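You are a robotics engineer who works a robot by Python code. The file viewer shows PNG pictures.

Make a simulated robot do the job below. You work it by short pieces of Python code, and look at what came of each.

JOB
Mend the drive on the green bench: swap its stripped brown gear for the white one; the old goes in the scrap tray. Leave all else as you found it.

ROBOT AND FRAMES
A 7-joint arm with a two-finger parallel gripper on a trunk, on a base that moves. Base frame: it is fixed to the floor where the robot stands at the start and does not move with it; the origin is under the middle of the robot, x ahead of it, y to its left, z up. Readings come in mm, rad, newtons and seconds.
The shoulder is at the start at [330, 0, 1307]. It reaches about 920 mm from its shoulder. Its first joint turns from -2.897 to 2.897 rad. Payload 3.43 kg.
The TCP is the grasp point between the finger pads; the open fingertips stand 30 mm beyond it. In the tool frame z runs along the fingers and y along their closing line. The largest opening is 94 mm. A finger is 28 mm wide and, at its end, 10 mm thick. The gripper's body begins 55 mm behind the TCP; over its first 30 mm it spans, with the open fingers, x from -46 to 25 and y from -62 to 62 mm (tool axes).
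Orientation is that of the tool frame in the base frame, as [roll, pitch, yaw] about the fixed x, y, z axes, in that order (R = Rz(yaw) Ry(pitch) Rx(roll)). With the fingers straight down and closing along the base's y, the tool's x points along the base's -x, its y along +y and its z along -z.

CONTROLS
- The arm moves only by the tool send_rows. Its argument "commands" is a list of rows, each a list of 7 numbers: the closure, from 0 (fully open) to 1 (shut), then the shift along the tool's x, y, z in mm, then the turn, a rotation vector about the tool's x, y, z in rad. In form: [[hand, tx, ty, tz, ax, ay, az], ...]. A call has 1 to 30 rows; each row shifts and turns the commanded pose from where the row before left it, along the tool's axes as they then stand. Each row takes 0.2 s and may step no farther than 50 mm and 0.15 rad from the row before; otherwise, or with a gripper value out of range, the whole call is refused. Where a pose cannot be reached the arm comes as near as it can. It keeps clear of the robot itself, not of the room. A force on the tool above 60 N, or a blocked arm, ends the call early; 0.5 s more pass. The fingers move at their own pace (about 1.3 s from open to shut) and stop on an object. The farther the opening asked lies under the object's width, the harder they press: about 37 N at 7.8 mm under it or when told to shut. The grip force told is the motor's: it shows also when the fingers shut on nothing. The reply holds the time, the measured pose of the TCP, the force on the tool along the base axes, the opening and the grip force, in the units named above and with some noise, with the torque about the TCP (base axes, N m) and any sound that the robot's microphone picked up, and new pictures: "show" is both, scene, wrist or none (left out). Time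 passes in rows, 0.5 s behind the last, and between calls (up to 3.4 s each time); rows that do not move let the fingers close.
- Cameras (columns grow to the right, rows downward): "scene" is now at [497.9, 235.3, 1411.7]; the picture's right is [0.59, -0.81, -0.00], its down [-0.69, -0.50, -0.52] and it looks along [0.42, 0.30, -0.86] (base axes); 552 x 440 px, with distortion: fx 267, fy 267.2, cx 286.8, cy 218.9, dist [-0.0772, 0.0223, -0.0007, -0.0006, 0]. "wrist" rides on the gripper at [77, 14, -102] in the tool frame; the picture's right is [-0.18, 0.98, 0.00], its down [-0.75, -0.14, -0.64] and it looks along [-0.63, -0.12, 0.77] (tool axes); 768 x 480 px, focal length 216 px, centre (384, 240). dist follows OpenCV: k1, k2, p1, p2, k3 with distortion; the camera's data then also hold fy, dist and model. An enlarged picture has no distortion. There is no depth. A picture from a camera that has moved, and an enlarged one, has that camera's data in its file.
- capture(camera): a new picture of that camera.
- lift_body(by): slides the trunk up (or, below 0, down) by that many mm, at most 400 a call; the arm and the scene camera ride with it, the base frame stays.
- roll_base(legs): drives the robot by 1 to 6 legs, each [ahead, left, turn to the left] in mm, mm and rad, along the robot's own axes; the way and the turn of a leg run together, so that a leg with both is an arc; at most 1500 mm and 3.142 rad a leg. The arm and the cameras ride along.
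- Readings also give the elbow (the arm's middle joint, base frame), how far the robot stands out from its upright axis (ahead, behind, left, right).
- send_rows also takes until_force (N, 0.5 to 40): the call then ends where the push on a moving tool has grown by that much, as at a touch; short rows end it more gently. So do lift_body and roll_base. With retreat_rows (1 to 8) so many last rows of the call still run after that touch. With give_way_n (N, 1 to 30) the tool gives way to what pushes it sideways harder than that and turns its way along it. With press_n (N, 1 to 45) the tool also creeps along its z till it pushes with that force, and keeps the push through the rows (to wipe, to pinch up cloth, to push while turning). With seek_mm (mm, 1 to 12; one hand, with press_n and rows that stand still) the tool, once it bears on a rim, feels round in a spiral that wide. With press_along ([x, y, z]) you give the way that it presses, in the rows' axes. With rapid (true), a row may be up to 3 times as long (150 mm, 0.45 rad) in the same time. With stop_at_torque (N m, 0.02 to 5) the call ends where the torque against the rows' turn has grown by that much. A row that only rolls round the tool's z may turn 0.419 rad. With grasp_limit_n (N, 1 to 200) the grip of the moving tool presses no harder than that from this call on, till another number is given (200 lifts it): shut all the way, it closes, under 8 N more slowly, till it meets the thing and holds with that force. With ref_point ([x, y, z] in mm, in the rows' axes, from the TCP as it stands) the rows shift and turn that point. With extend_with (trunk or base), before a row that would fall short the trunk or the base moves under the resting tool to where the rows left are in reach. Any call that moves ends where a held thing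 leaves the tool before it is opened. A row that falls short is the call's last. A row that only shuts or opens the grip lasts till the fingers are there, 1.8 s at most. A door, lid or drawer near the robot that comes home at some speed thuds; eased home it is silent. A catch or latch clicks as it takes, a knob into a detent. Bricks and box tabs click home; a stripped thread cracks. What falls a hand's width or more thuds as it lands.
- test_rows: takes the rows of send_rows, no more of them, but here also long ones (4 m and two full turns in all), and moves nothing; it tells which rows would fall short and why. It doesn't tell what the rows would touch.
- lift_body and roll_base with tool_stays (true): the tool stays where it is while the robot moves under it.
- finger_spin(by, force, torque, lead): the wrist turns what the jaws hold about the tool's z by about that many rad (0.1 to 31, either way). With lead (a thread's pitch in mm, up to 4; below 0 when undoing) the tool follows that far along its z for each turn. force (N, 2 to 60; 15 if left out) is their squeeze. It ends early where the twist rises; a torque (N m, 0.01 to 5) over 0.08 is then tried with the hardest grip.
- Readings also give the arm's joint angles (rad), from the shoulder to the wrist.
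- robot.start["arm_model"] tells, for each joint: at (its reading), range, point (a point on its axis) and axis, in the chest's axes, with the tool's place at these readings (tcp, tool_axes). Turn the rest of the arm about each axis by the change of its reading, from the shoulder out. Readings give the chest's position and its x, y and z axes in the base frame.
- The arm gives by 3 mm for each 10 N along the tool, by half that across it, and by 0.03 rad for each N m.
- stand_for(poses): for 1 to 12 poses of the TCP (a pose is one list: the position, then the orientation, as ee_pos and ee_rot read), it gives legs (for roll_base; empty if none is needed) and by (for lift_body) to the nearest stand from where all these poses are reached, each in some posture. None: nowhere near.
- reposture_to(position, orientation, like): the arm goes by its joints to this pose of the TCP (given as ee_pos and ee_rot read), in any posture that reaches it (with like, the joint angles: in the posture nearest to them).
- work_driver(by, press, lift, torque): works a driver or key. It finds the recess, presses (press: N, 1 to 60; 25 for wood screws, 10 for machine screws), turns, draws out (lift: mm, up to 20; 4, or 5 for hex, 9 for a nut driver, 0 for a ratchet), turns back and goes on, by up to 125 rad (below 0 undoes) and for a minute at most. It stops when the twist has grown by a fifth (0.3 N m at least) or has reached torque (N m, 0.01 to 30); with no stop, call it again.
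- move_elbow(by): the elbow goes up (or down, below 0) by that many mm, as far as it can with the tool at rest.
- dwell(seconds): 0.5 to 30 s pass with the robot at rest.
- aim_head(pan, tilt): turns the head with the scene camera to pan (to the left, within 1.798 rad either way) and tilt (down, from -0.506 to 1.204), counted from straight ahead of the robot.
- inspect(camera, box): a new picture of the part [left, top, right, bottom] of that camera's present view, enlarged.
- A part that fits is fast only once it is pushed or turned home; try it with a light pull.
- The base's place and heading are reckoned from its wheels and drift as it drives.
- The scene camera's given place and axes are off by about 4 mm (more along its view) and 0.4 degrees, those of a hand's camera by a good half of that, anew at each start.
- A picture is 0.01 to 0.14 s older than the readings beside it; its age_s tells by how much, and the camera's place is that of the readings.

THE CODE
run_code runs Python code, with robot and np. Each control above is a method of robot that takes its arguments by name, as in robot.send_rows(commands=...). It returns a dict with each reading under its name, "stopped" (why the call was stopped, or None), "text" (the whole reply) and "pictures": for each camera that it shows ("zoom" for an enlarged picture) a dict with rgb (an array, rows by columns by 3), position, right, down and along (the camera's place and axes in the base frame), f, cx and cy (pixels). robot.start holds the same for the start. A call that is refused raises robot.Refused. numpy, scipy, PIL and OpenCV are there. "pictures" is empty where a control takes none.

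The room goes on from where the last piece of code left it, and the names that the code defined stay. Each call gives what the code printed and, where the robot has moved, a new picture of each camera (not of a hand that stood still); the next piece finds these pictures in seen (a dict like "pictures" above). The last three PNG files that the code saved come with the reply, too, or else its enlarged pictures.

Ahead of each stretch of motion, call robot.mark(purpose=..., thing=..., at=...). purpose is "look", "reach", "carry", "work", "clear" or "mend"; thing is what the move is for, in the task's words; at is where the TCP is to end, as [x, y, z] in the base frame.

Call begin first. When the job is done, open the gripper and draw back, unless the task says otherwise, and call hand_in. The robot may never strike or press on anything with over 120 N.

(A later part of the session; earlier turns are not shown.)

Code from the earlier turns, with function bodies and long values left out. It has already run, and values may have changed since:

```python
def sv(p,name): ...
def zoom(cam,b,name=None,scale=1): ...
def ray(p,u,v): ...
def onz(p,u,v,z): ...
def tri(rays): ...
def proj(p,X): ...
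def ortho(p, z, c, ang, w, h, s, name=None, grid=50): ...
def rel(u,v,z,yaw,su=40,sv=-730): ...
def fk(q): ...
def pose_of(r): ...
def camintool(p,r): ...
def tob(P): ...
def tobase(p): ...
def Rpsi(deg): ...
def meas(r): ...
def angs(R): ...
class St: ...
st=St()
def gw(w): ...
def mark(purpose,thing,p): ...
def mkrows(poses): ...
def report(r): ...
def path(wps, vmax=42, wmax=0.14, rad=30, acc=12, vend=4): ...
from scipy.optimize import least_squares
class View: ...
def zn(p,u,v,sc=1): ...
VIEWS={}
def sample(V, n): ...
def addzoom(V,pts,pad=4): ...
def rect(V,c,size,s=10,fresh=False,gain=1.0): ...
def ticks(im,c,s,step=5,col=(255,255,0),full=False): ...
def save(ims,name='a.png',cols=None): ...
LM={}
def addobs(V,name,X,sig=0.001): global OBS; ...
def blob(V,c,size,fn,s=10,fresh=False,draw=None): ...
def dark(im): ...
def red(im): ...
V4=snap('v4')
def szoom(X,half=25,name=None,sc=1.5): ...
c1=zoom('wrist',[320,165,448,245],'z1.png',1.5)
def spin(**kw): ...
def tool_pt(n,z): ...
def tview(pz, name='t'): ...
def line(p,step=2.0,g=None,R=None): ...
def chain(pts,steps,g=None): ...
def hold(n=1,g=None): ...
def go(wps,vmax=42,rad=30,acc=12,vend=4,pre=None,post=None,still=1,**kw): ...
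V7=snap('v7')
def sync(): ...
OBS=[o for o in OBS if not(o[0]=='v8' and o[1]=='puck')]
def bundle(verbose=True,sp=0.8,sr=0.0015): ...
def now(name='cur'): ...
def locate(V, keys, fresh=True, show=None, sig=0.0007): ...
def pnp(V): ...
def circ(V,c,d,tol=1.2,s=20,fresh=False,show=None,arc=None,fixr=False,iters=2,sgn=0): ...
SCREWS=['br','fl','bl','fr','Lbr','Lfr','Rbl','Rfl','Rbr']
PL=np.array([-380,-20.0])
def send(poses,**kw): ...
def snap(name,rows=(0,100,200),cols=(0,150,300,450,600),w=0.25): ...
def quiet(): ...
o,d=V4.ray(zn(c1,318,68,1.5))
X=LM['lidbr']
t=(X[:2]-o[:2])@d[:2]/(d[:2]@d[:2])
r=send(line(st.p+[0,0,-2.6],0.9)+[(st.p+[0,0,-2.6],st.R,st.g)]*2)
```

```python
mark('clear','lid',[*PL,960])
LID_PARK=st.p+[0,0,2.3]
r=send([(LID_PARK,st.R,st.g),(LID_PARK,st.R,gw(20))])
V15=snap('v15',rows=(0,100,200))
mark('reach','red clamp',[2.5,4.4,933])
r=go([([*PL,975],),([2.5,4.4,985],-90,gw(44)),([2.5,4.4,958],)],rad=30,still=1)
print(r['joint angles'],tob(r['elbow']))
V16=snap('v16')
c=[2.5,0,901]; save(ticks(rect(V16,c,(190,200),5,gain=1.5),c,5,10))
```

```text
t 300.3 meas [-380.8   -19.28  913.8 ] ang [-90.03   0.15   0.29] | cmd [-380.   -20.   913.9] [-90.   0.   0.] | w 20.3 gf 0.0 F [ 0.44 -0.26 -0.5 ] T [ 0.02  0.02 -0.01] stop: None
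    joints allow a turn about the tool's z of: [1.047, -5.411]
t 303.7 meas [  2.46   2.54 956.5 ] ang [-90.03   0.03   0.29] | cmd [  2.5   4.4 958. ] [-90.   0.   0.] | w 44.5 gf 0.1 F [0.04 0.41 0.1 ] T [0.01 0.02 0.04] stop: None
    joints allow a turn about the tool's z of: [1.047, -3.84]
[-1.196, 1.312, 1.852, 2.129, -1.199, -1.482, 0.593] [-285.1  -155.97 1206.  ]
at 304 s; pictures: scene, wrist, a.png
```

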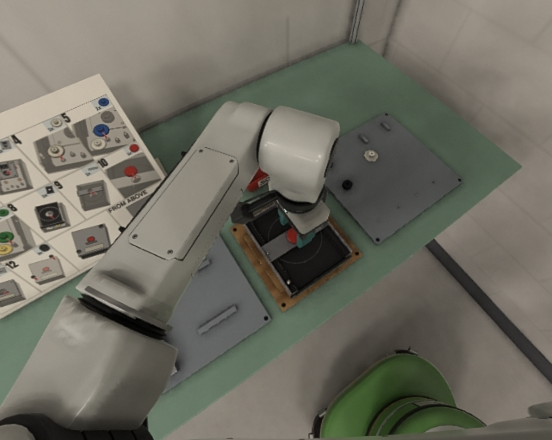

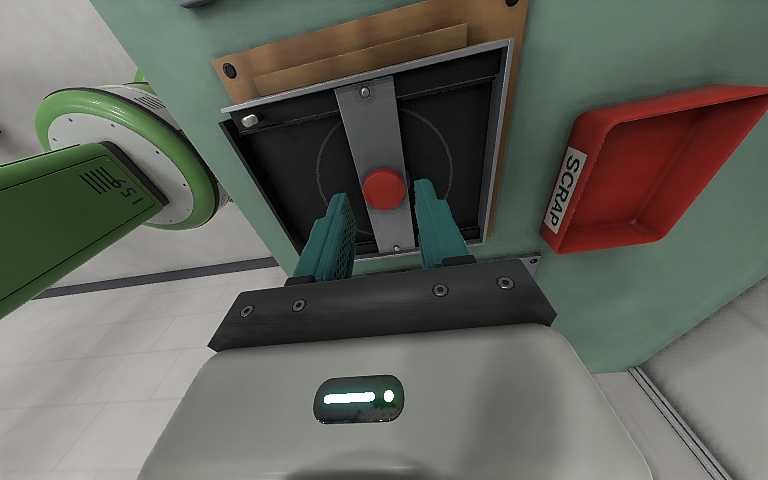

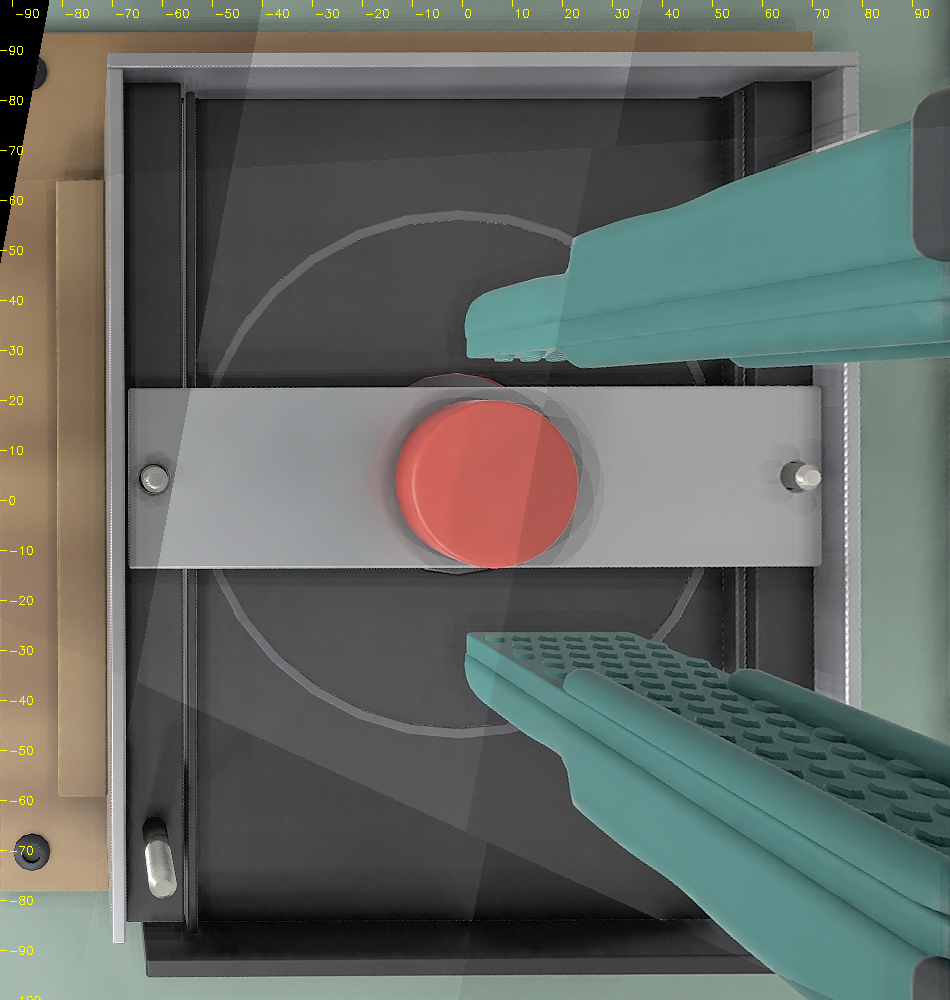

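```python
def locate(V,keys=None,fresh=True,show=None,sig=0.0007,setp=True):
    for k in keys or SCREWS:
        q=V.px(LM[k])[0]; o,C=V.cam()
        if (LM[k]-o)@C[:,2]<20 or not(6<q[0]<762 and 8<q[1]<470): continue
        b=blob(V,LM[k],20,dark,8,fresh)
        if b is None or abs(b[1]-8.8)>1.5 or np.linalg.norm(b[0]-LM[k])>4: continue
        b=circ(V,b[0],8.8,tol=0.9,s=12,show=show,sgn=1)
        if b is None or abs(b[1]-9.0)>0.45 or b[2]<0.6: print('skip',k,b); continue
        addobs(V,k,b[0],sig)
    return pnp(V)
def pnp(V):
    O=[o for o in OBS if o[0]==V.name and o[1] in LM]
    if not O: print('no marks'); return V.tool()[0]
    def res(x):
        V.dp=x[:3];V.dr=x[3:]/100
        return np.r_[np.concatenate([(V.n(LM[o[1]])[0]-o[2])/o[3] for o in O]),x[:3]/1.0,x[3:]/100/0.001]
    s=least_squares(res,np.zeros(6)); e=res(s.x)
    print(V.name,[o[1] for o in O],'true',V.tool()[0],'true-cmd',V.tool()[0]-getattr(V,'cmd',V.p),'dr',np.degrees(V.dr),'res',e[:-6]); return V.tool()[0]
dr=[]
locate(V16,['fl','Rbl','Lfr'],show=dr)
print('puck',circ(V16,[2.5,4.4,908.2],31.5,tol=1.5,s=8,fresh=True,show=dr,arc=(-100,100)))
for c in ([-61.5,4.3,901],[66.5,4.5,901]): dr.append(ticks(rect(V16,c,16,18,True,gain=1.3),c,18,2))
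for c in ([-66.8,22.4,901],[71.7,22.4,901],[-66.8,-13.4,901],[71.7,-13.4,901]): dr.append(ticks(rect(V16,c,16,18,False,gain=1.3),c,18,2))
save(dr,cols=4)
```

```text
v16 ['fl', 'Rbl'] true [  2.36   3.6  956.71] true-cmd [-0.14 -0.8  -1.29] dr [-0.01  0.   -0.01] res [ 0.06 -0.05 -0.17 -0.03]
puck (array([  2.07,   3.63, 908.2 ]), np.float64(32.01504193846337), np.float64(0.98))
at 304 s; pictures: a.png
```

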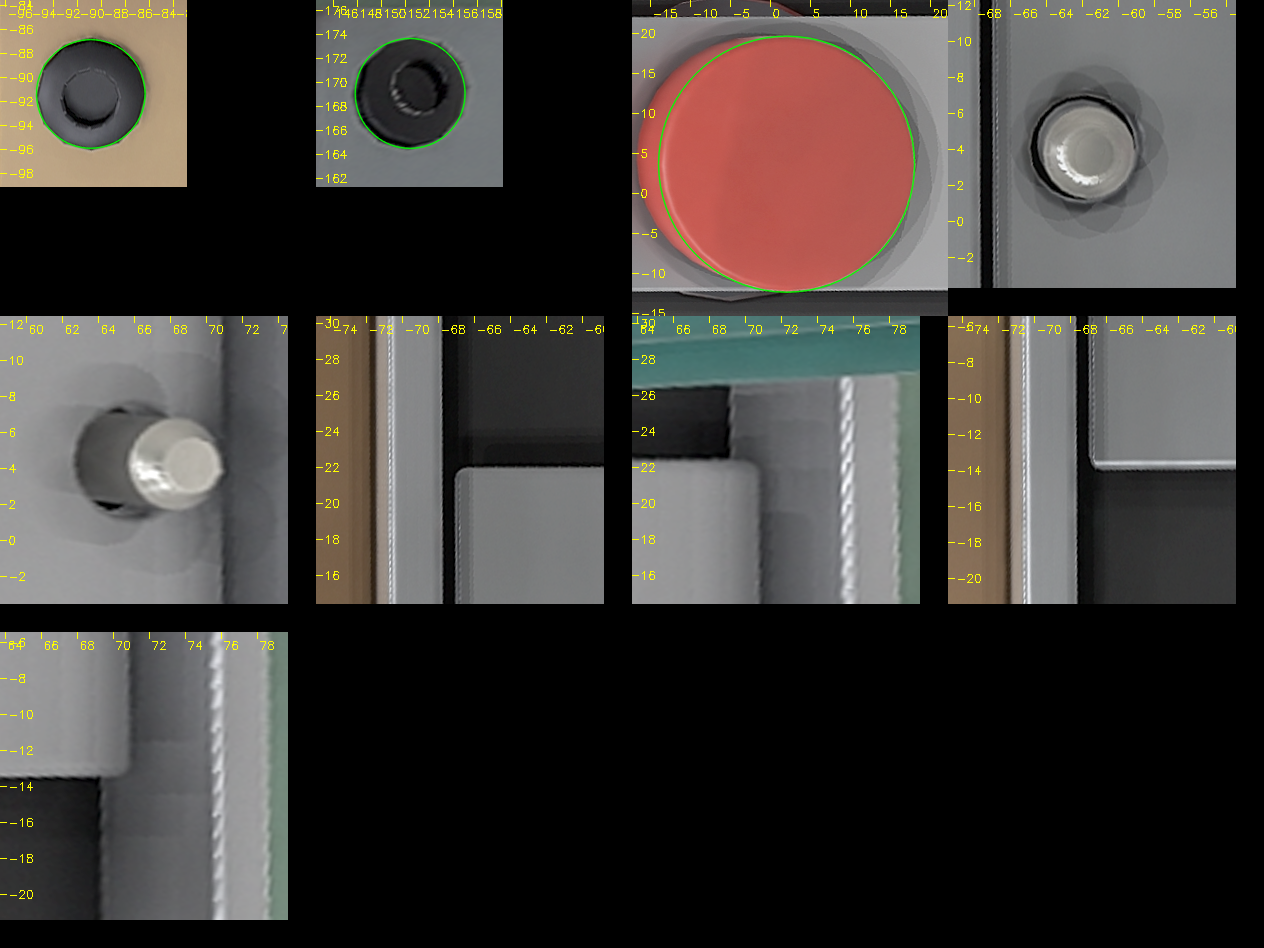

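```python
st.p=V16.tool()[0].copy()
PUCK=np.array([2.1,3.65,932.7])
r=send(chain([[*PUCK[:2],938],PUCK],[5,1.5],gw(40)),until_force=3)
assert not r['stopped']
r=send(hold(1,1.0),grasp_limit_n=25)
V17=snap('v17',rows=(0,100,200)); locate(V17,['fl','Rbl'])
PP=np.array([235,15.0])
mark('carry','red clamp',[*PP,905])
r=send(chain([st.p+[0,0,6],st.p+[0,0,30]],[2,5]),until_force=12)
V18=snap('v18',rows=(100,200),cols=(300,))
save(zoom('wrist',[310,150,460,245])['rgb'],'z1.png'); szoom(st.p+[0,0,-30],37,'z0.png',1.5);
```

```text
t 305.8 meas [  1.28   4.64 932.8 ] ang [-90.03   0.03   0.29] | cmd [  2.1    3.65 932.7 ] [-90.   0.   0.] | w 40.4 gf 0.1 F [0.85 0.02 0.3 ] T [ 0.03 -0.01 -0.01] stop: None
    joints allow a turn about the tool's z of: [1.222, -4.014]
t 307.0 meas [  1.56   4.86 932.6 ] ang [-90.15  -0.09   0.23] | cmd [  2.1    3.65 932.7 ] [-90.   0.   0.] | w 30.4 gf 21.9 F [-1.27 -0.94  0.4 ] T [-0.02  0.01 -0.01] stop: None
    mean force: [0.34, 0.05, 0.07] / joints allow a turn about the tool's z of: [1.222, -4.014]
v17 ['fl', 'Rbl'] true [  2.11   5.45 933.04] true-cmd [0.01 1.8  0.34] dr [ 0.01 -0.01  0.02] res [ 0.02  0.05  0.23 -0.06]
t 309.0 meas [  1.23   6.66 962.3 ] ang [-90.15  -0.09   0.23] | cmd [  2.1    3.65 962.7 ] [-90.   0.   0.] | w 30.4 gf 21.4 F [-0.25  0.82  0.3 ] T [ 0.02  0.   -0.01] stop: None
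    joints allow a turn about the tool's z of: [1.047, -3.84]
at 309 s; pictures: scene, wrist, z1.png, z0.png
```

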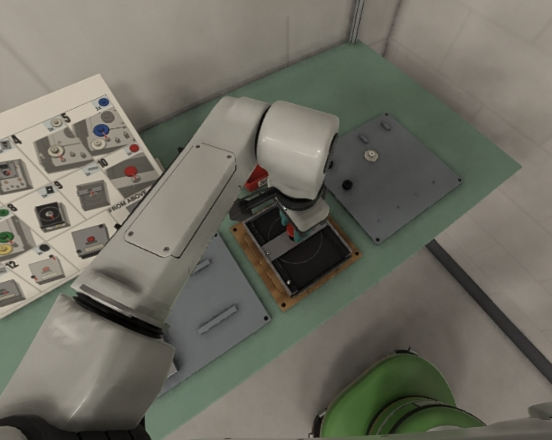

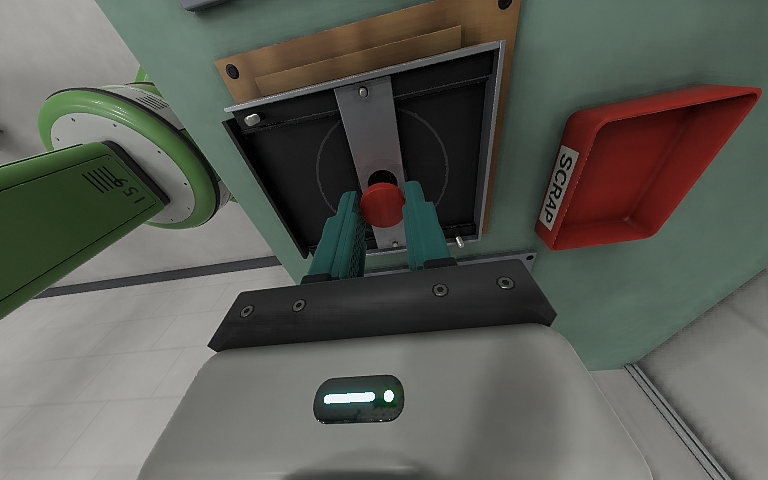

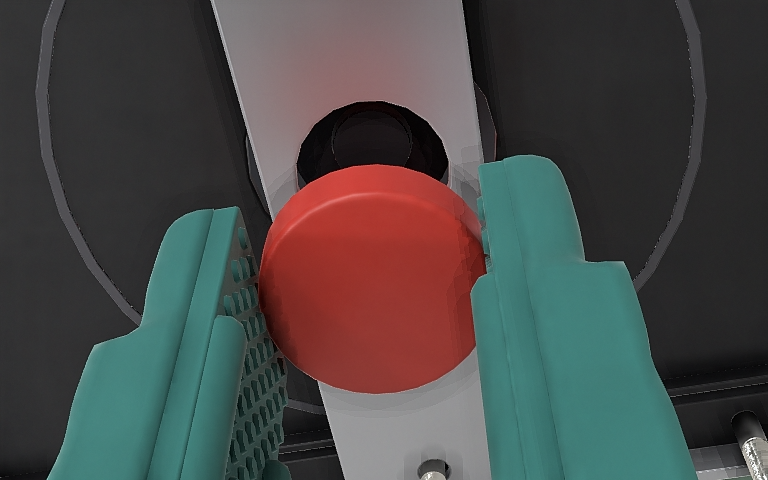

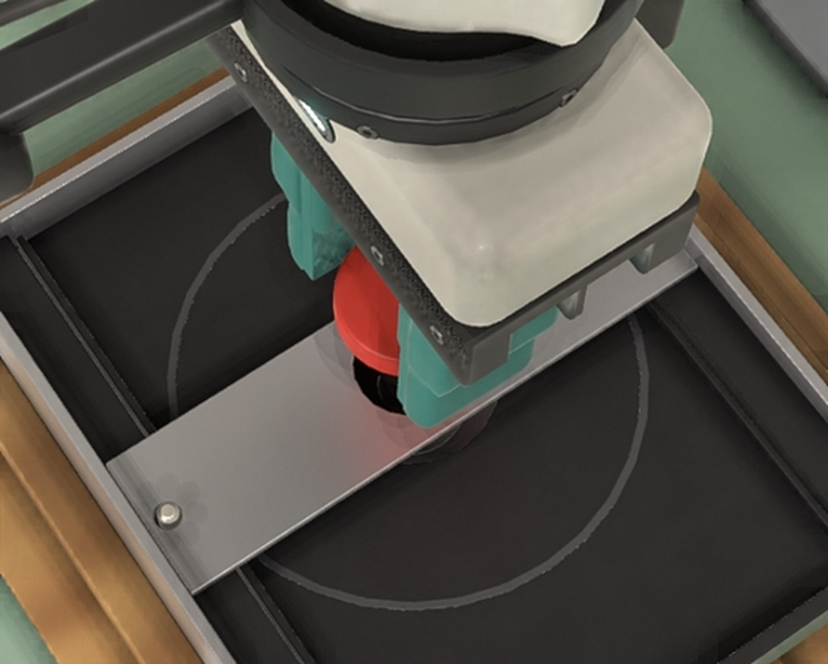

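```python
PUCK_GRIP=V17.tool()[0].copy()
V18=snap('v18'); locate(V18,['fl','Rbl']); dr=[]
print('hole',circ(V18,[2.3,4.4,901.2],25,tol=2.5,s=10,fresh=True,show=dr,arc=(100,260)))
save(dr)
r=go([([st.p[0]+25,st.p[1],972],),([*PP,968],),([*PP,913],)],rad=25,still=0)
r=send(line([*PP,894],1.5),until_force=3)
print(r['joint angles'],tob(r['elbow']))
```

```text
v18 ['fl', 'Rbl'] true [  2.04   5.62 963.11] true-cmd [-0.06  1.97  0.41] dr [ 0.01 -0.    0.03] res [-0.02  0.09  0.28 -0.11]
hole (array([  1.72,   4.85, 901.2 ]), np.float64(25.00337856660858), np.float64(0.8125))
t 311.6 meas [235.65  15.94 911.1 ] ang [-90.15  -0.09   0.23] | cmd [235.  15. 913.] [-90.   0.   0.] | w 30.4 gf 22.1 F [ 0.09 -0.35  0.7 ] T [-0.03  0.    0.  ] stop: None
    joints allow a turn about the tool's z of: [2.967, -3.491]
t 313.7 meas [234.97  14.9  905.2 ] ang [-90.15  -0.09   0.23] | cmd [235.   15.  905.2] [-90.   0.   0.] | w 30.4 gf 21.9 F [0.35 0.41 2.5 ] T [0.03 0.01 0.01] stop: stopped in row 8: the force on the tool changed by as much as was asked; the commanded pose now lies on the row's line, as far along as the tool got
    joints allow a turn about the tool's z of: [2.967, -3.491] / stopped in row 8: the force on the tool changed by as much as was asked; the commanded pose now lies on the row's line, as far along as the tool got
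[-0.499, 1.108, 1.759, 1.854, -1.075, -1.538, 0.175] [ -91.2    -9.71 1139.8 ]
at 314 s; pictures: scene, wrist, a.png
```

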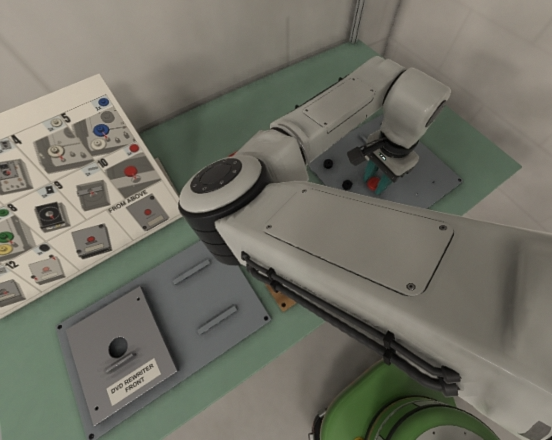

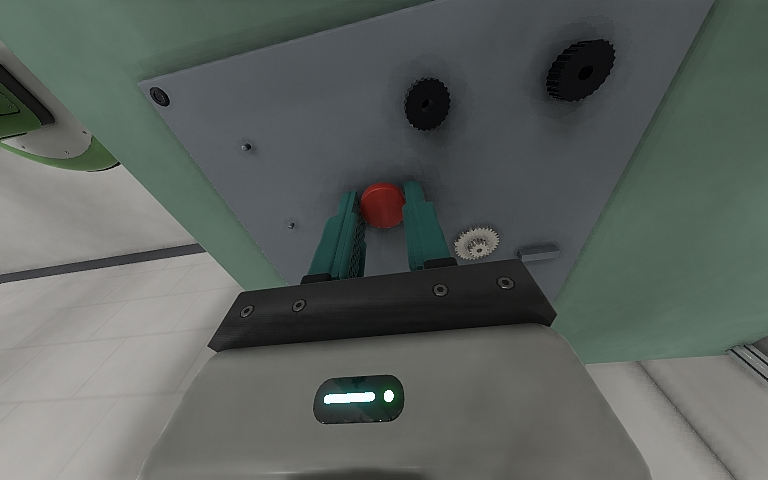

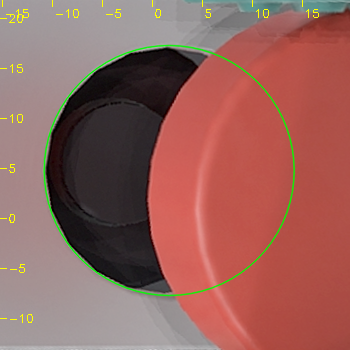

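```python
V19=snap('v19'); locate(V19,['Rfl'])
for c in ([187,-58,870],[247,-58,870],LM['white'],[180,120,879],[180,48,879]): addzoom(V19,[c])
mark('clear','red clamp',[*PP,950])
PUCK_PARK=st.p+[0,0,0.6]
r=send([(PUCK_PARK,st.R,gw(46))])
mark('reach','bridge',[2.3,4.5,925])
r=go([([*PP,965],),([2.3,4.0,972],-90,gw(46)),([2.3,4.0,945],)],rad=25,still=2,vend=2)
V20=snap('v20'); dr=[]; locate(V20,['fl','Rbl'])
print('hole',circ(V20,[2.0,4.6,901.2],25,tol=2,s=10,fresh=True,show=dr))
c=[2.5,4.5,901.2]; save(ticks(rect(V20,c,(160,70),7,gain=1.5),c,7,10))
```

```text
v19 ['Rfl'] true [236.39  16.02 904.2 ] true-cmd [ 1.39  1.02 -1.  ] dr [ 0.01 -0.01  0.  ] res [0.11 0.02]
t 314.4 meas [233.59  15.8  903.6 ] ang [-90.15  -0.09   0.23] | cmd [235.   15.  905.8] [-90.   0.   0.] | w 46.5 gf 0.1 F [ 0.7   0.18 -0.5 ] T [ 0.02 -0.03 -0.01] stop: None
    joints allow a turn about the tool's z of: [2.967, -3.491]
t 317.1 meas [  2.     3.97 945.  ] ang [-90.03  -0.03   0.06] | cmd [  2.3   4.  945. ] [-90.   0.   0.] | w 46.5 gf 0.0 F [-0.13 -0.06  0.  ] T [0.   0.01 0.01] stop: None
    mean force: [0.3, 0.38, -0.29] / joints allow a turn about the tool's z of: [1.222, -4.014]
v20 ['fl', 'Rbl'] true [  1.7    4.7  944.15] true-cmd [-0.6   0.7  -0.85] dr [ 0.  0. -0.] res [ 0.07 -0.05 -0.01 -0.1 ]
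hole (array([  1.17,   4.47, 901.2 ]), np.float64(25.02378681214482), np.float64(0.6666666666666666))
at 317 s; pictures: scene, wrist, a.png
```

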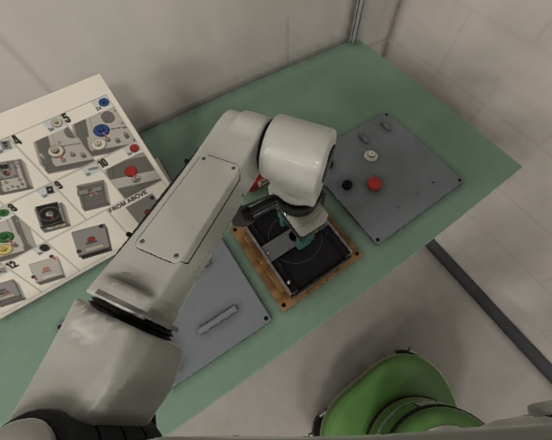

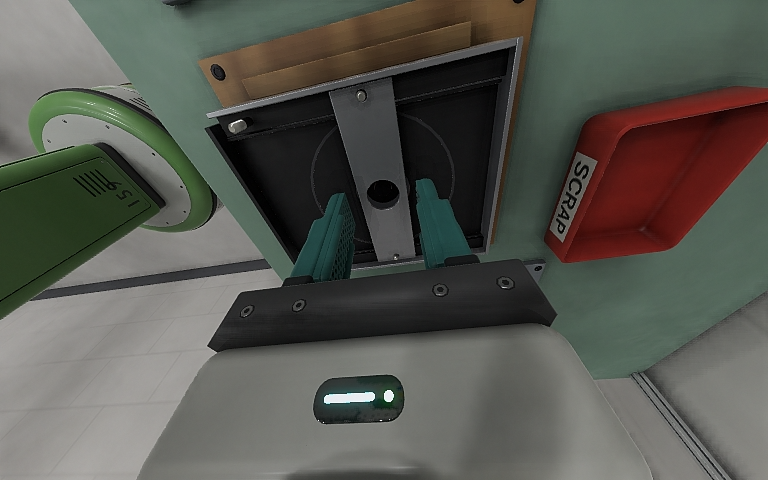

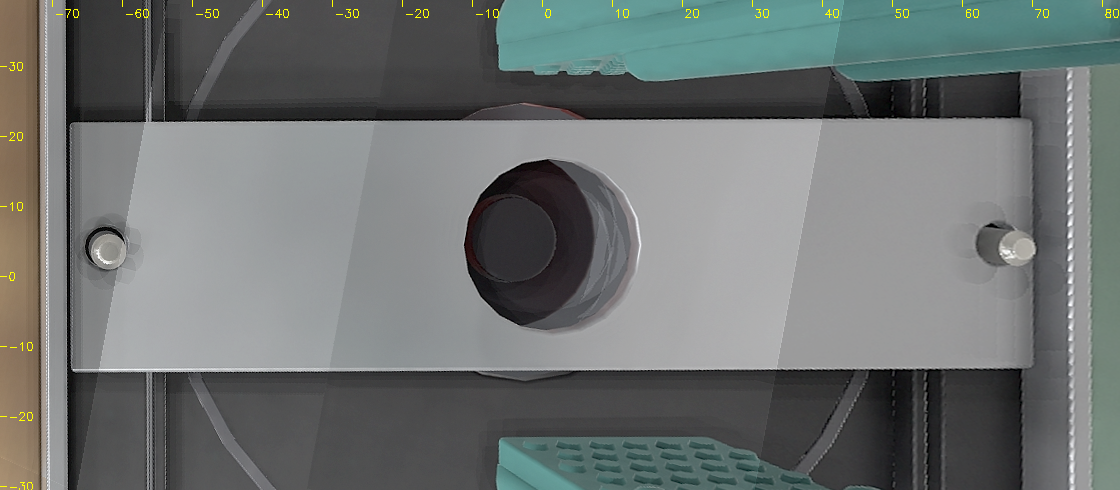

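```python
st.p=V20.tool()[0].copy()
BR=np.array([2.0,4.5,924.8])
r=send(chain([[*BR[:2],929],BR],[5,1.5],gw(43)),until_force=3)
if not r['stopped']:
    r=send(hold(1,1.0),grasp_limit_n=30)
    V21=snap('v21',rows=(0,100,200)); locate(V21,['fl','Rbl']); BR_GRIP=V21.tool()[0].copy()
    PB=np.array([356,135.5])
    mark('carry','bridge',[*PB,901])
    r=send(chain([st.p+[0,0,7],st.p+[0,0,28]],[1.8,5]),until_force=12)
    V22=snap('v22'); locate(V22,['fl','Rbl'])
save(zoom('wrist',[290,60,480,270])['rgb'],'z1.png')
```

```text
t 319.0 meas [  2.99   5.   923.6 ] ang [-90.15  -0.21   0.17] | cmd [  2.    4.5 924.8] [-90.   0.   0.] | w 43.3 gf 0.1 F [ 0.5  -0.38 -0.2 ] T [-0.02  0.02 -0.01] stop: None
    joints allow a turn about the tool's z of: [1.396, -4.014]
t 320.0 meas [  2.8    5.07 923.9 ] ang [-90.09  -0.15   0.23] | cmd [  2.    4.5 924.8] [-90.   0.   0.] | w 35.3 gf 27.2 F [ 0.59 -0.73 -0.6 ] T [-0.03  0.01 -0.01] stop: None
    mean force: [-0.19, -0.2, 0.25] / joints allow a turn about the tool's z of: [1.396, -4.014]
v21 ['fl', 'Rbl'] true [  2.77   5.18 924.6 ] true-cmd [ 0.77  0.68 -0.2 ] dr [ 0.   -0.    0.02] res [-0.01  0.09  0.12 -0.1 ]
t 322.3 meas [  1.27   4.   953.  ] ang [-90.15  -0.03   0.23] | cmd [  2.    4.5 952.8] [-90.   0.   0.] | w 35.3 gf 28.0 F [-0.88  0.2  -0.2 ] T [ 0.02 -0.02  0.04] stop: None
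    joints allow a turn about the tool's z of: [1.047, -3.84]
v22 ['fl', 'Rbl'] true [  1.97   3.49 952.84] true-cmd [-0.03 -1.01  0.04] dr [-0.02  0.01  0.04] res [-0.16  0.22  0.13 -0.35]
at 322 s; pictures: scene, wrist, z1.png
```

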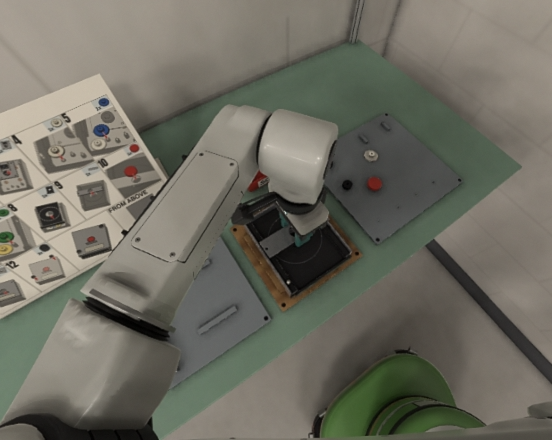

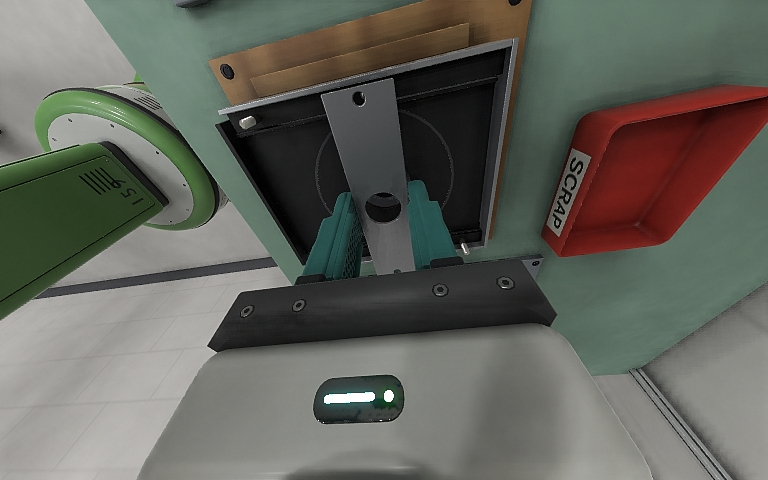

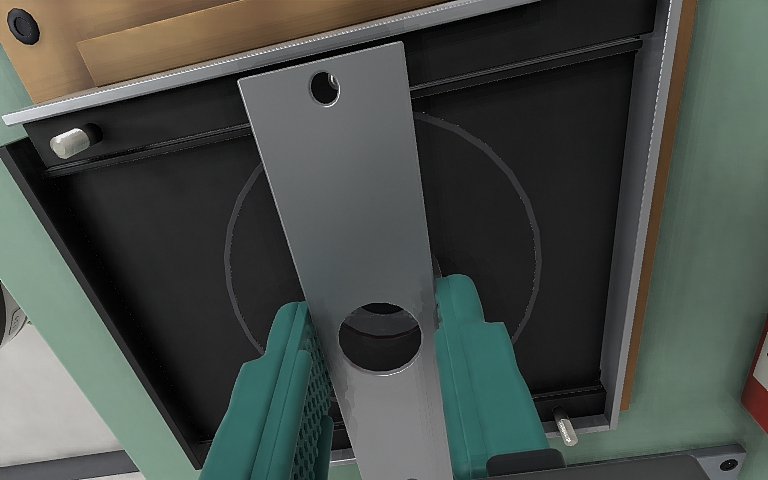

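```python
def snap(name,rows=(0,100,200),cols=(0,150,300,450,600),w=0.5):
    p,R=meas(st.r); V=View(name,st.p*(1-w)+p*w,R,st.r['width']); VIEWS[name]=V; V.cmd=st.p.copy()
    for y in rows:
        for x in cols: V.z.append(zoom('wrist',[x,y,x+168,y+105]))
    return V
r=go([([st.p[0]+25,st.p[1]+8,968],),([*PB,955],),([*PB,911],)],rad=25,still=0)
r=send(line([*PB,895],1.5),until_force=3)
print(r['joint angles'],tob(r['elbow']))
V23=snap('v23'); locate(V23,['Rbl','Rbr','Rfl'])
c=[356,135.5,877]; save(ticks(rect(V23,c,(170,100),6,gain=1.3),c,6,10))
```

```text
t 325.5 meas [357.42 134.73 910.3 ] ang [-90.09   0.32  -0.  ] | cmd [356.  135.5 911. ] [-90.   0.   0.] | w 35.3 gf 28.0 F [ 0.38 -0.13 -0.1 ] T [ 0.02 -0.02  0.  ] stop: None
    joints allow a turn about the tool's z of: [2.618, -4.014]
t 327.7 meas [356.3  136.07 901.2 ] ang [-90.09   0.15  -0.  ] | cmd [356.  135.5 901.2] [-90.   0.   0.] | w 35.3 gf 27.9 F [ 0.76 -0.26  2.  ] T [-0.06  0.1   0.  ] stop: stopped in row 9: the force on the tool changed by as much as was asked; the commanded pose now lies on the row's line, as far along as the tool got
    joints allow a turn about the tool's z of: [2.618, -4.014] / stopped in row 9: the force on the tool changed by as much as was asked; the commanded pose now lies on the row's line, as far along as the tool got
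[-0.061, 1.155, 1.543, 1.192, -1.171, -1.445, 0.433] [  51.15   26.1  1158.  ]
no marks
at 328 s; pictures: scene, wrist, a.png
```

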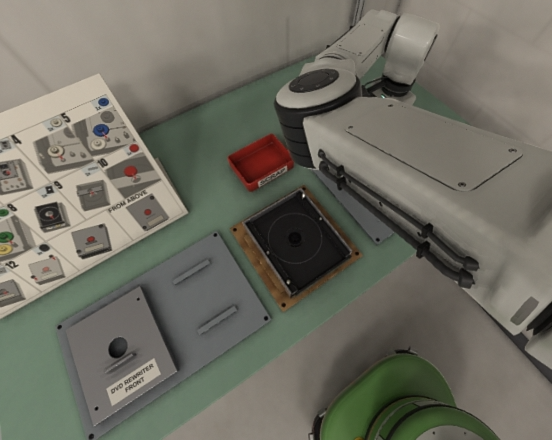

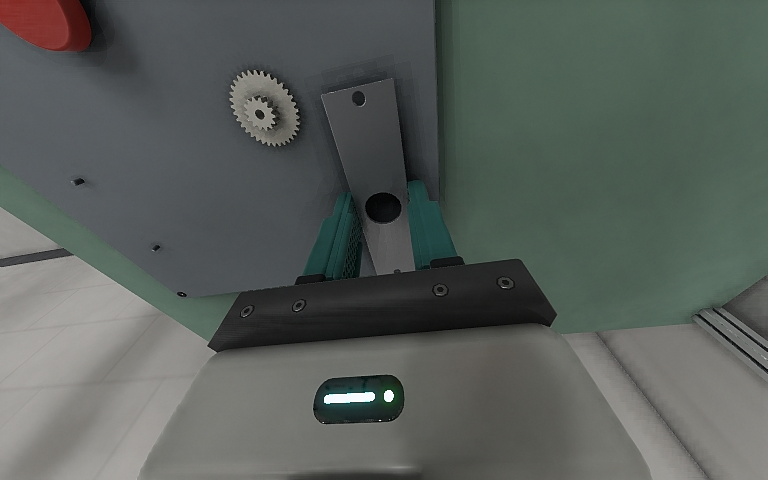

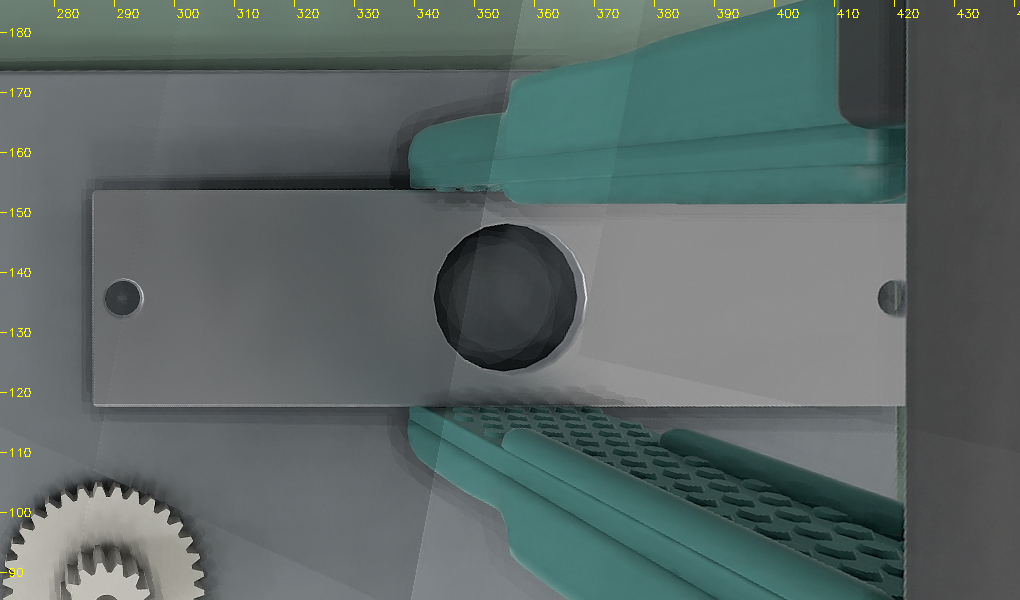

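```python
for c in ([247,-58,870],[307,-58,870]): addzoom(V23,[c])
addzoom(V23,[LM['white']+[a,b,0] for a in(-22,22) for b in(-22,22)])
c=LM['white']; save([ticks(rect(V23,[c[0],c[1],z],46,13),c,13) for z in (876.5,868.5)])
sz3=szoom([0,5,900],58,'z0.png',2)
sz4=szoom([0,-80,895],37,'z1.png',2)
```

```text
at 328 s; pictures: a.png, z0.png, z1.png
```

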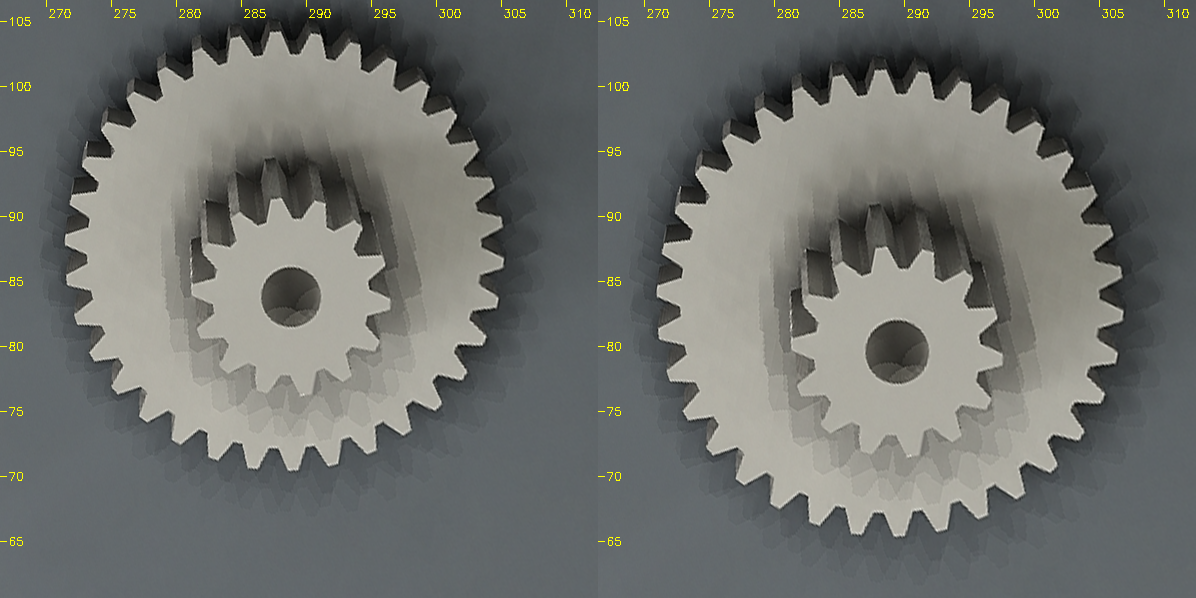

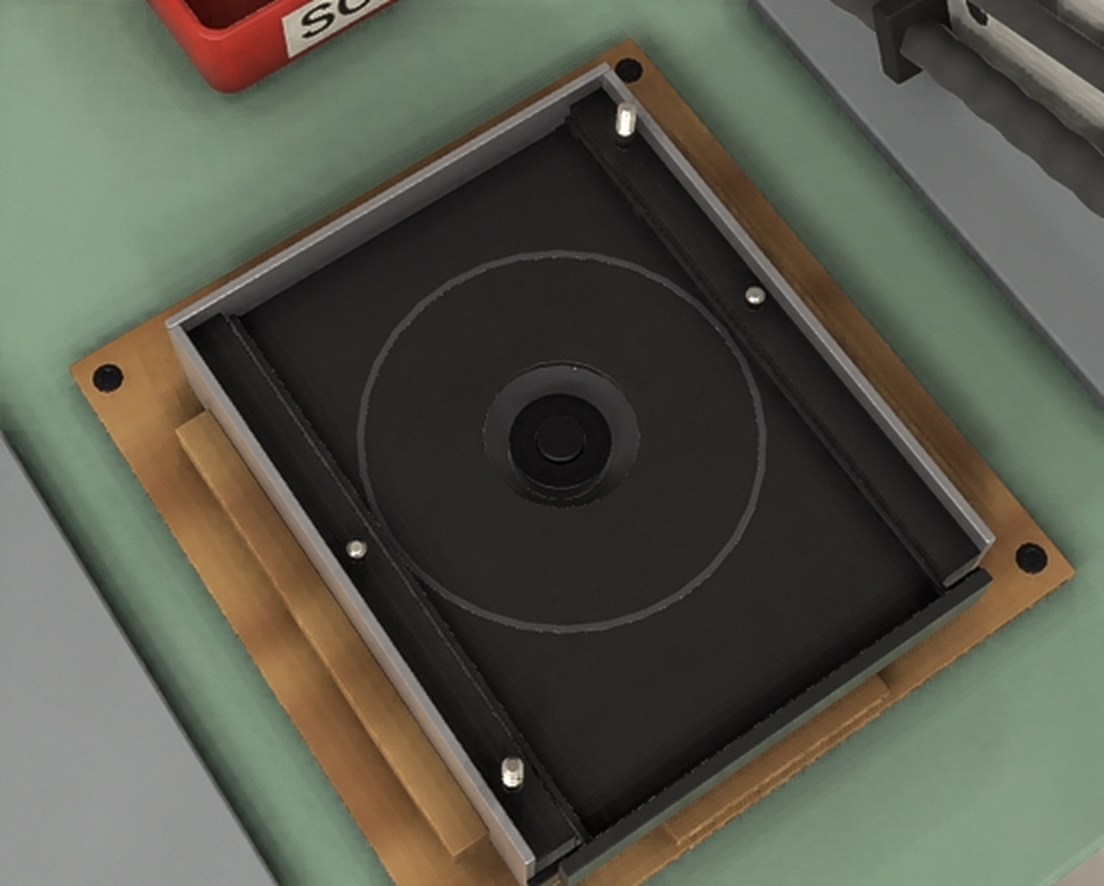

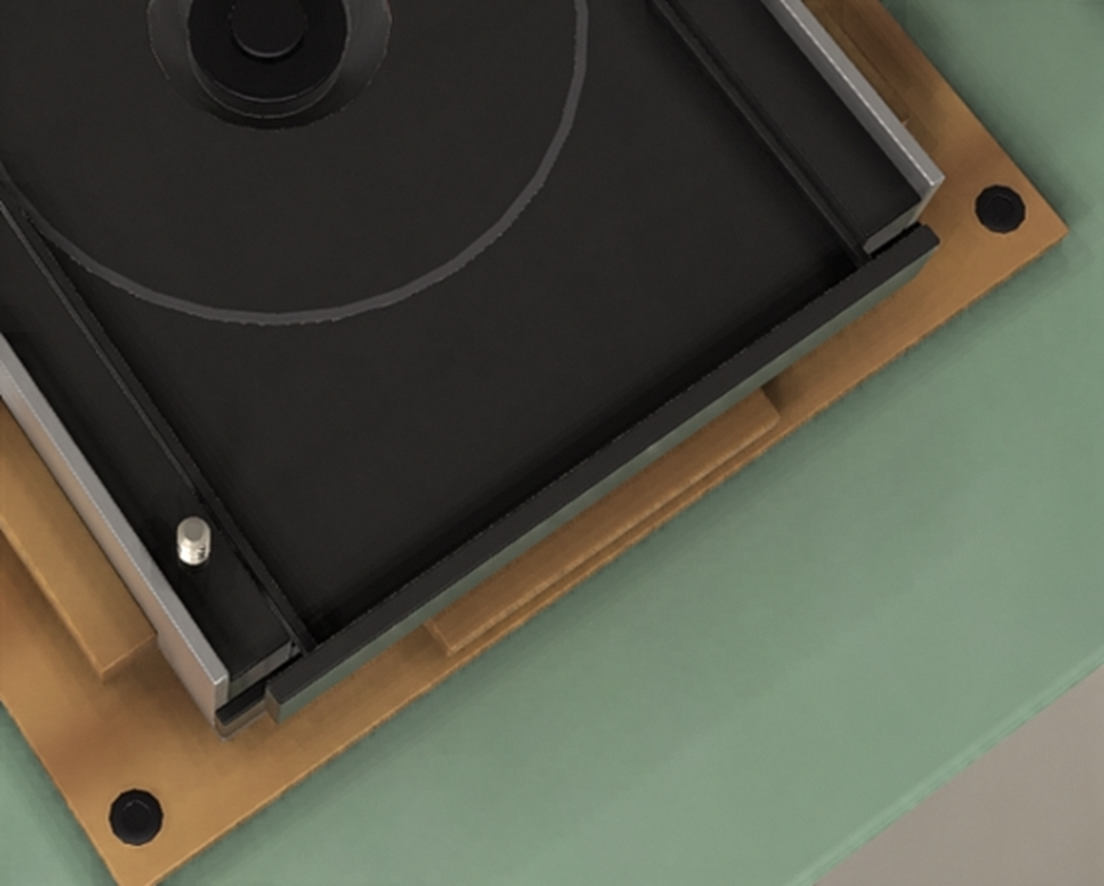

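```python
mark('clear','bridge',[*PB,945])
BR_PARK=st.p+[0,0,0.5]
r=send([(BR_PARK,st.R,gw(47))])
mark('reach','disc tray',[2.4,-88,925])
r=go([([*PB,950],),([200,20,972],-90,gw(18)),([2.4,-88,972],),([2.4,-88,948],)],rad=25,still=2,vend=2)
print(r['joint angles'],tob(r['elbow']))
V24=snap('v24'); locate(V24,['fl','Rbl','Rfl','fr','bl'])
c=[2.4,-80,904]; addzoom(V24,[[-70,-95,904],[-50,-75,904]])
save([ticks(rect(V,c,(170,50),7,gain=1.8),c,7,5) for V in (V24,V20,V18,V7)],cols=1)
```

```text
t 328.5 meas [356.32 134.9  902.1 ] ang [-90.09   0.15   0.11] | cmd [356.  135.5 901.7] [-90.   0.   0.] | w 47.6 gf 0.0 F [ 0.03 -0.22 -0.1 ] T [-0.02 -0.    0.02] stop: None
    joints allow a turn about the tool's z of: [2.618, -4.014]
t 332.2 meas [  2.41 -87.53 948.9 ] ang [-90.09   0.15   0.11] | cmd [  2.4 -88.  948. ] [-90.   0.   0.] | w 18.2 gf 0.0 F [0.16 0.47 0.1 ] T [ 0.03 -0.03 -0.03] stop: None
    mean force: [-0.38, -0.02, 0.29] / joints allow a turn about the tool's z of: [0.698, -3.84]
[-1.335, 1.325, 1.998, 2.386, -1.087, -1.471, 0.456] [-303.   -201.31 1208.3 ]
v24 ['fl', 'Rbl'] true [  2.6  -88.4  949.53] true-cmd [ 0.2  -0.4   1.53] dr [ 0.01 -0.01  0.06] res [-0.24  0.18  0.34 -0.17]
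at 332 s; pictures: scene, wrist, a.png
```

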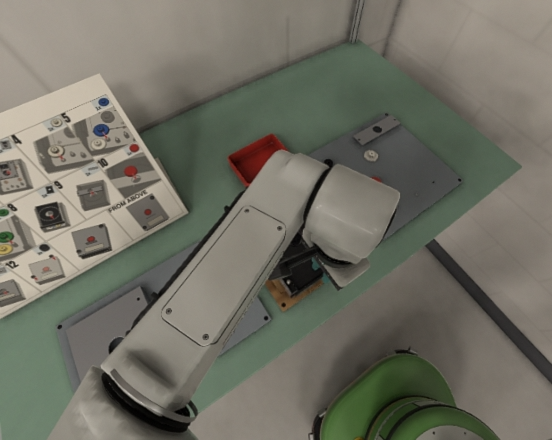

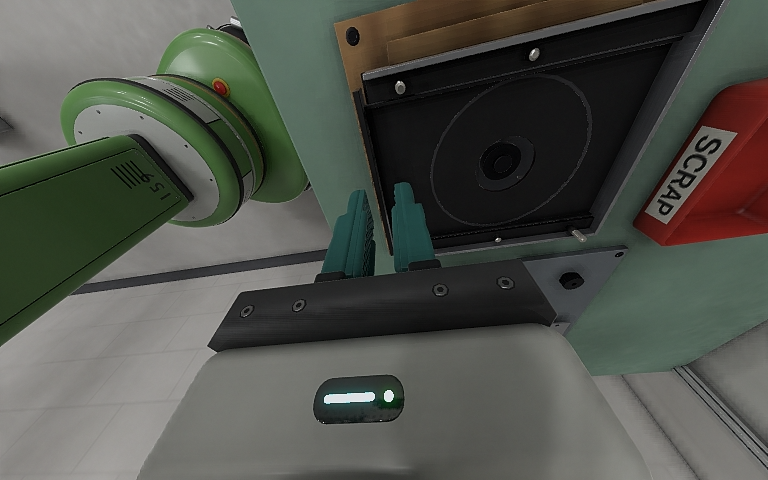

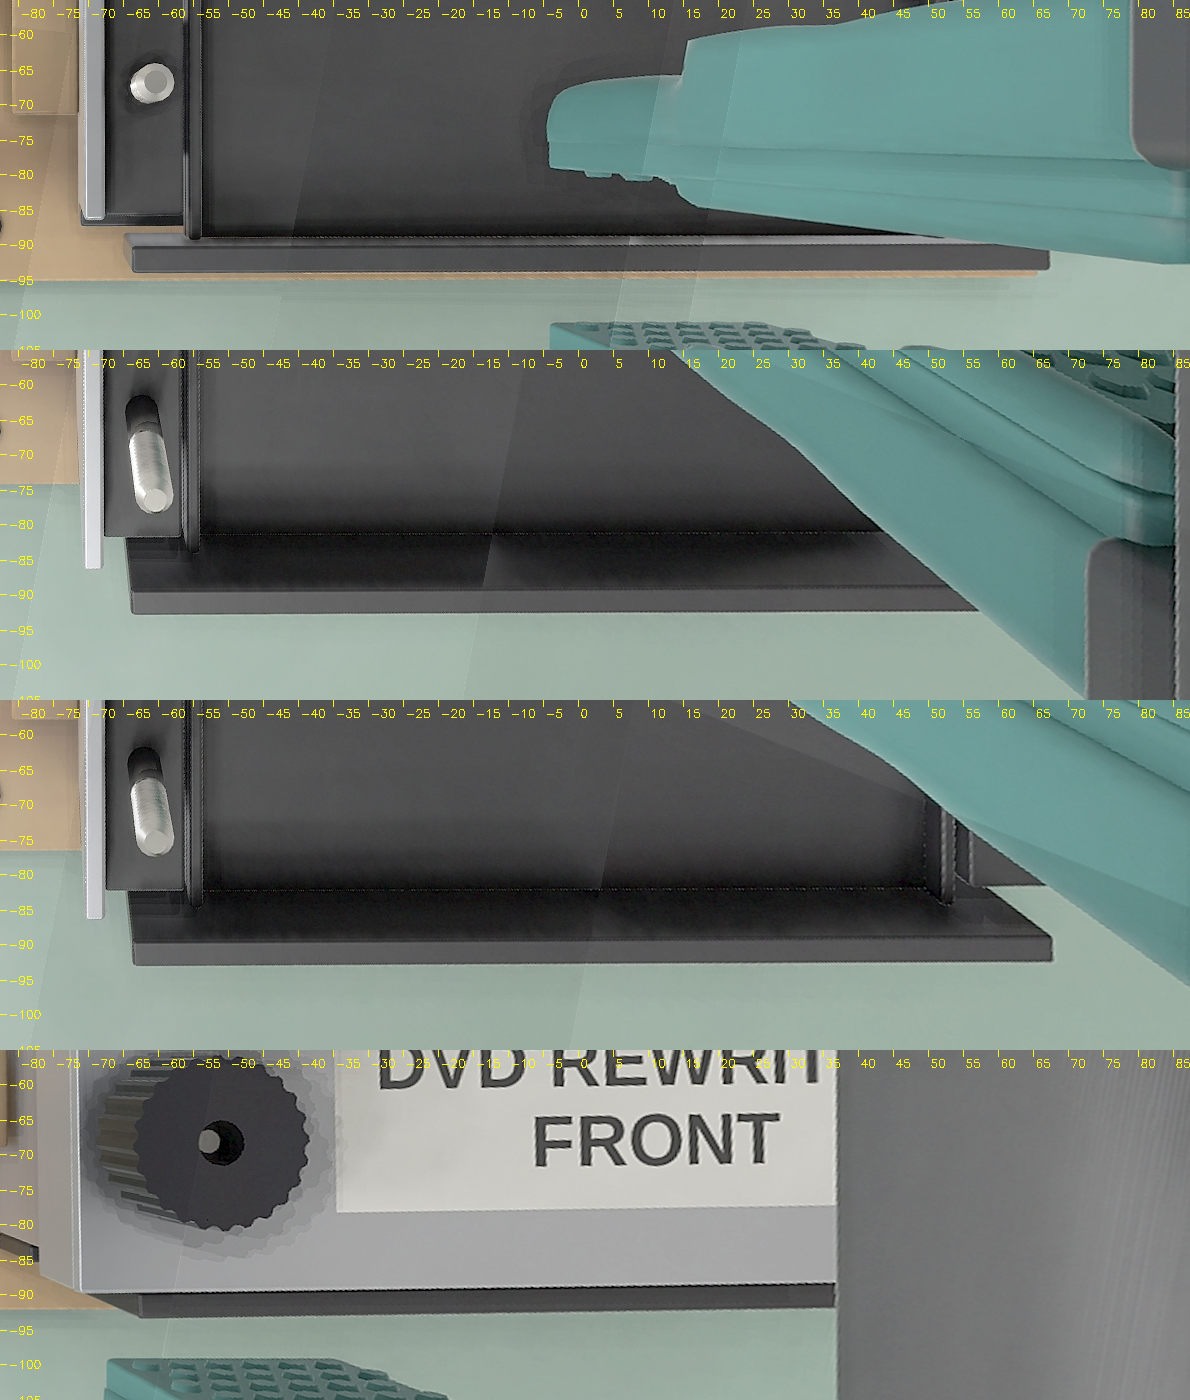

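```python
st.p=V24.tool()[0].copy()
TR=np.array([2.6,-92.1,922.6]); st_R=Rpsi(-89.85)
ps=chain([[*TR[:2],938],[*TR[:2],927],TR],[4,5,1.3],gw(13)); ps=[(p,st_R,g) for p,R,g in ps]
r=send(ps,until_force=3)
if not r['stopped']:
    r=send(hold(1,1.0),grasp_limit_n=200)
V25=snap('v25'); locate(V25,['fl','Rbl','Rfl','bl']); TR_GRIP=V25.tool()[0].copy()
c=[2.4,0,891]; save(ticks(rect(V25,c,(170,200),5,gain=1.8),c,5,10))
```

```text
t 335.0 meas [  3.89 -91.21 924.  ] ang [-90.15   0.15   0.06] | cmd [  2.6 -92.1 924. ] [-89.85   0.     0.  ] | w 12.6 gf 0.1 F [-0.09  0.66  1.2 ] T [ 0.03  0.01 -0.02] stop: stopped in row 11: the force on the tool changed by as much as was asked; the commanded pose now lies on the row's line, as far along as the tool got
    joints allow a turn about the tool's z of: [0.698, -4.014] / stopped in row 11: the force on the tool changed by as much as was asked; the commanded pose now lies on the row's line, as far along as the tool got
v25 ['fl', 'Rbl'] true [  3.26 -91.94 923.89] true-cmd [ 0.66  0.16 -0.11] dr [-0.    0.    0.09] res [-0.2   0.23  0.36 -0.46]
at 335 s; pictures: scene, wrist, a.png
```

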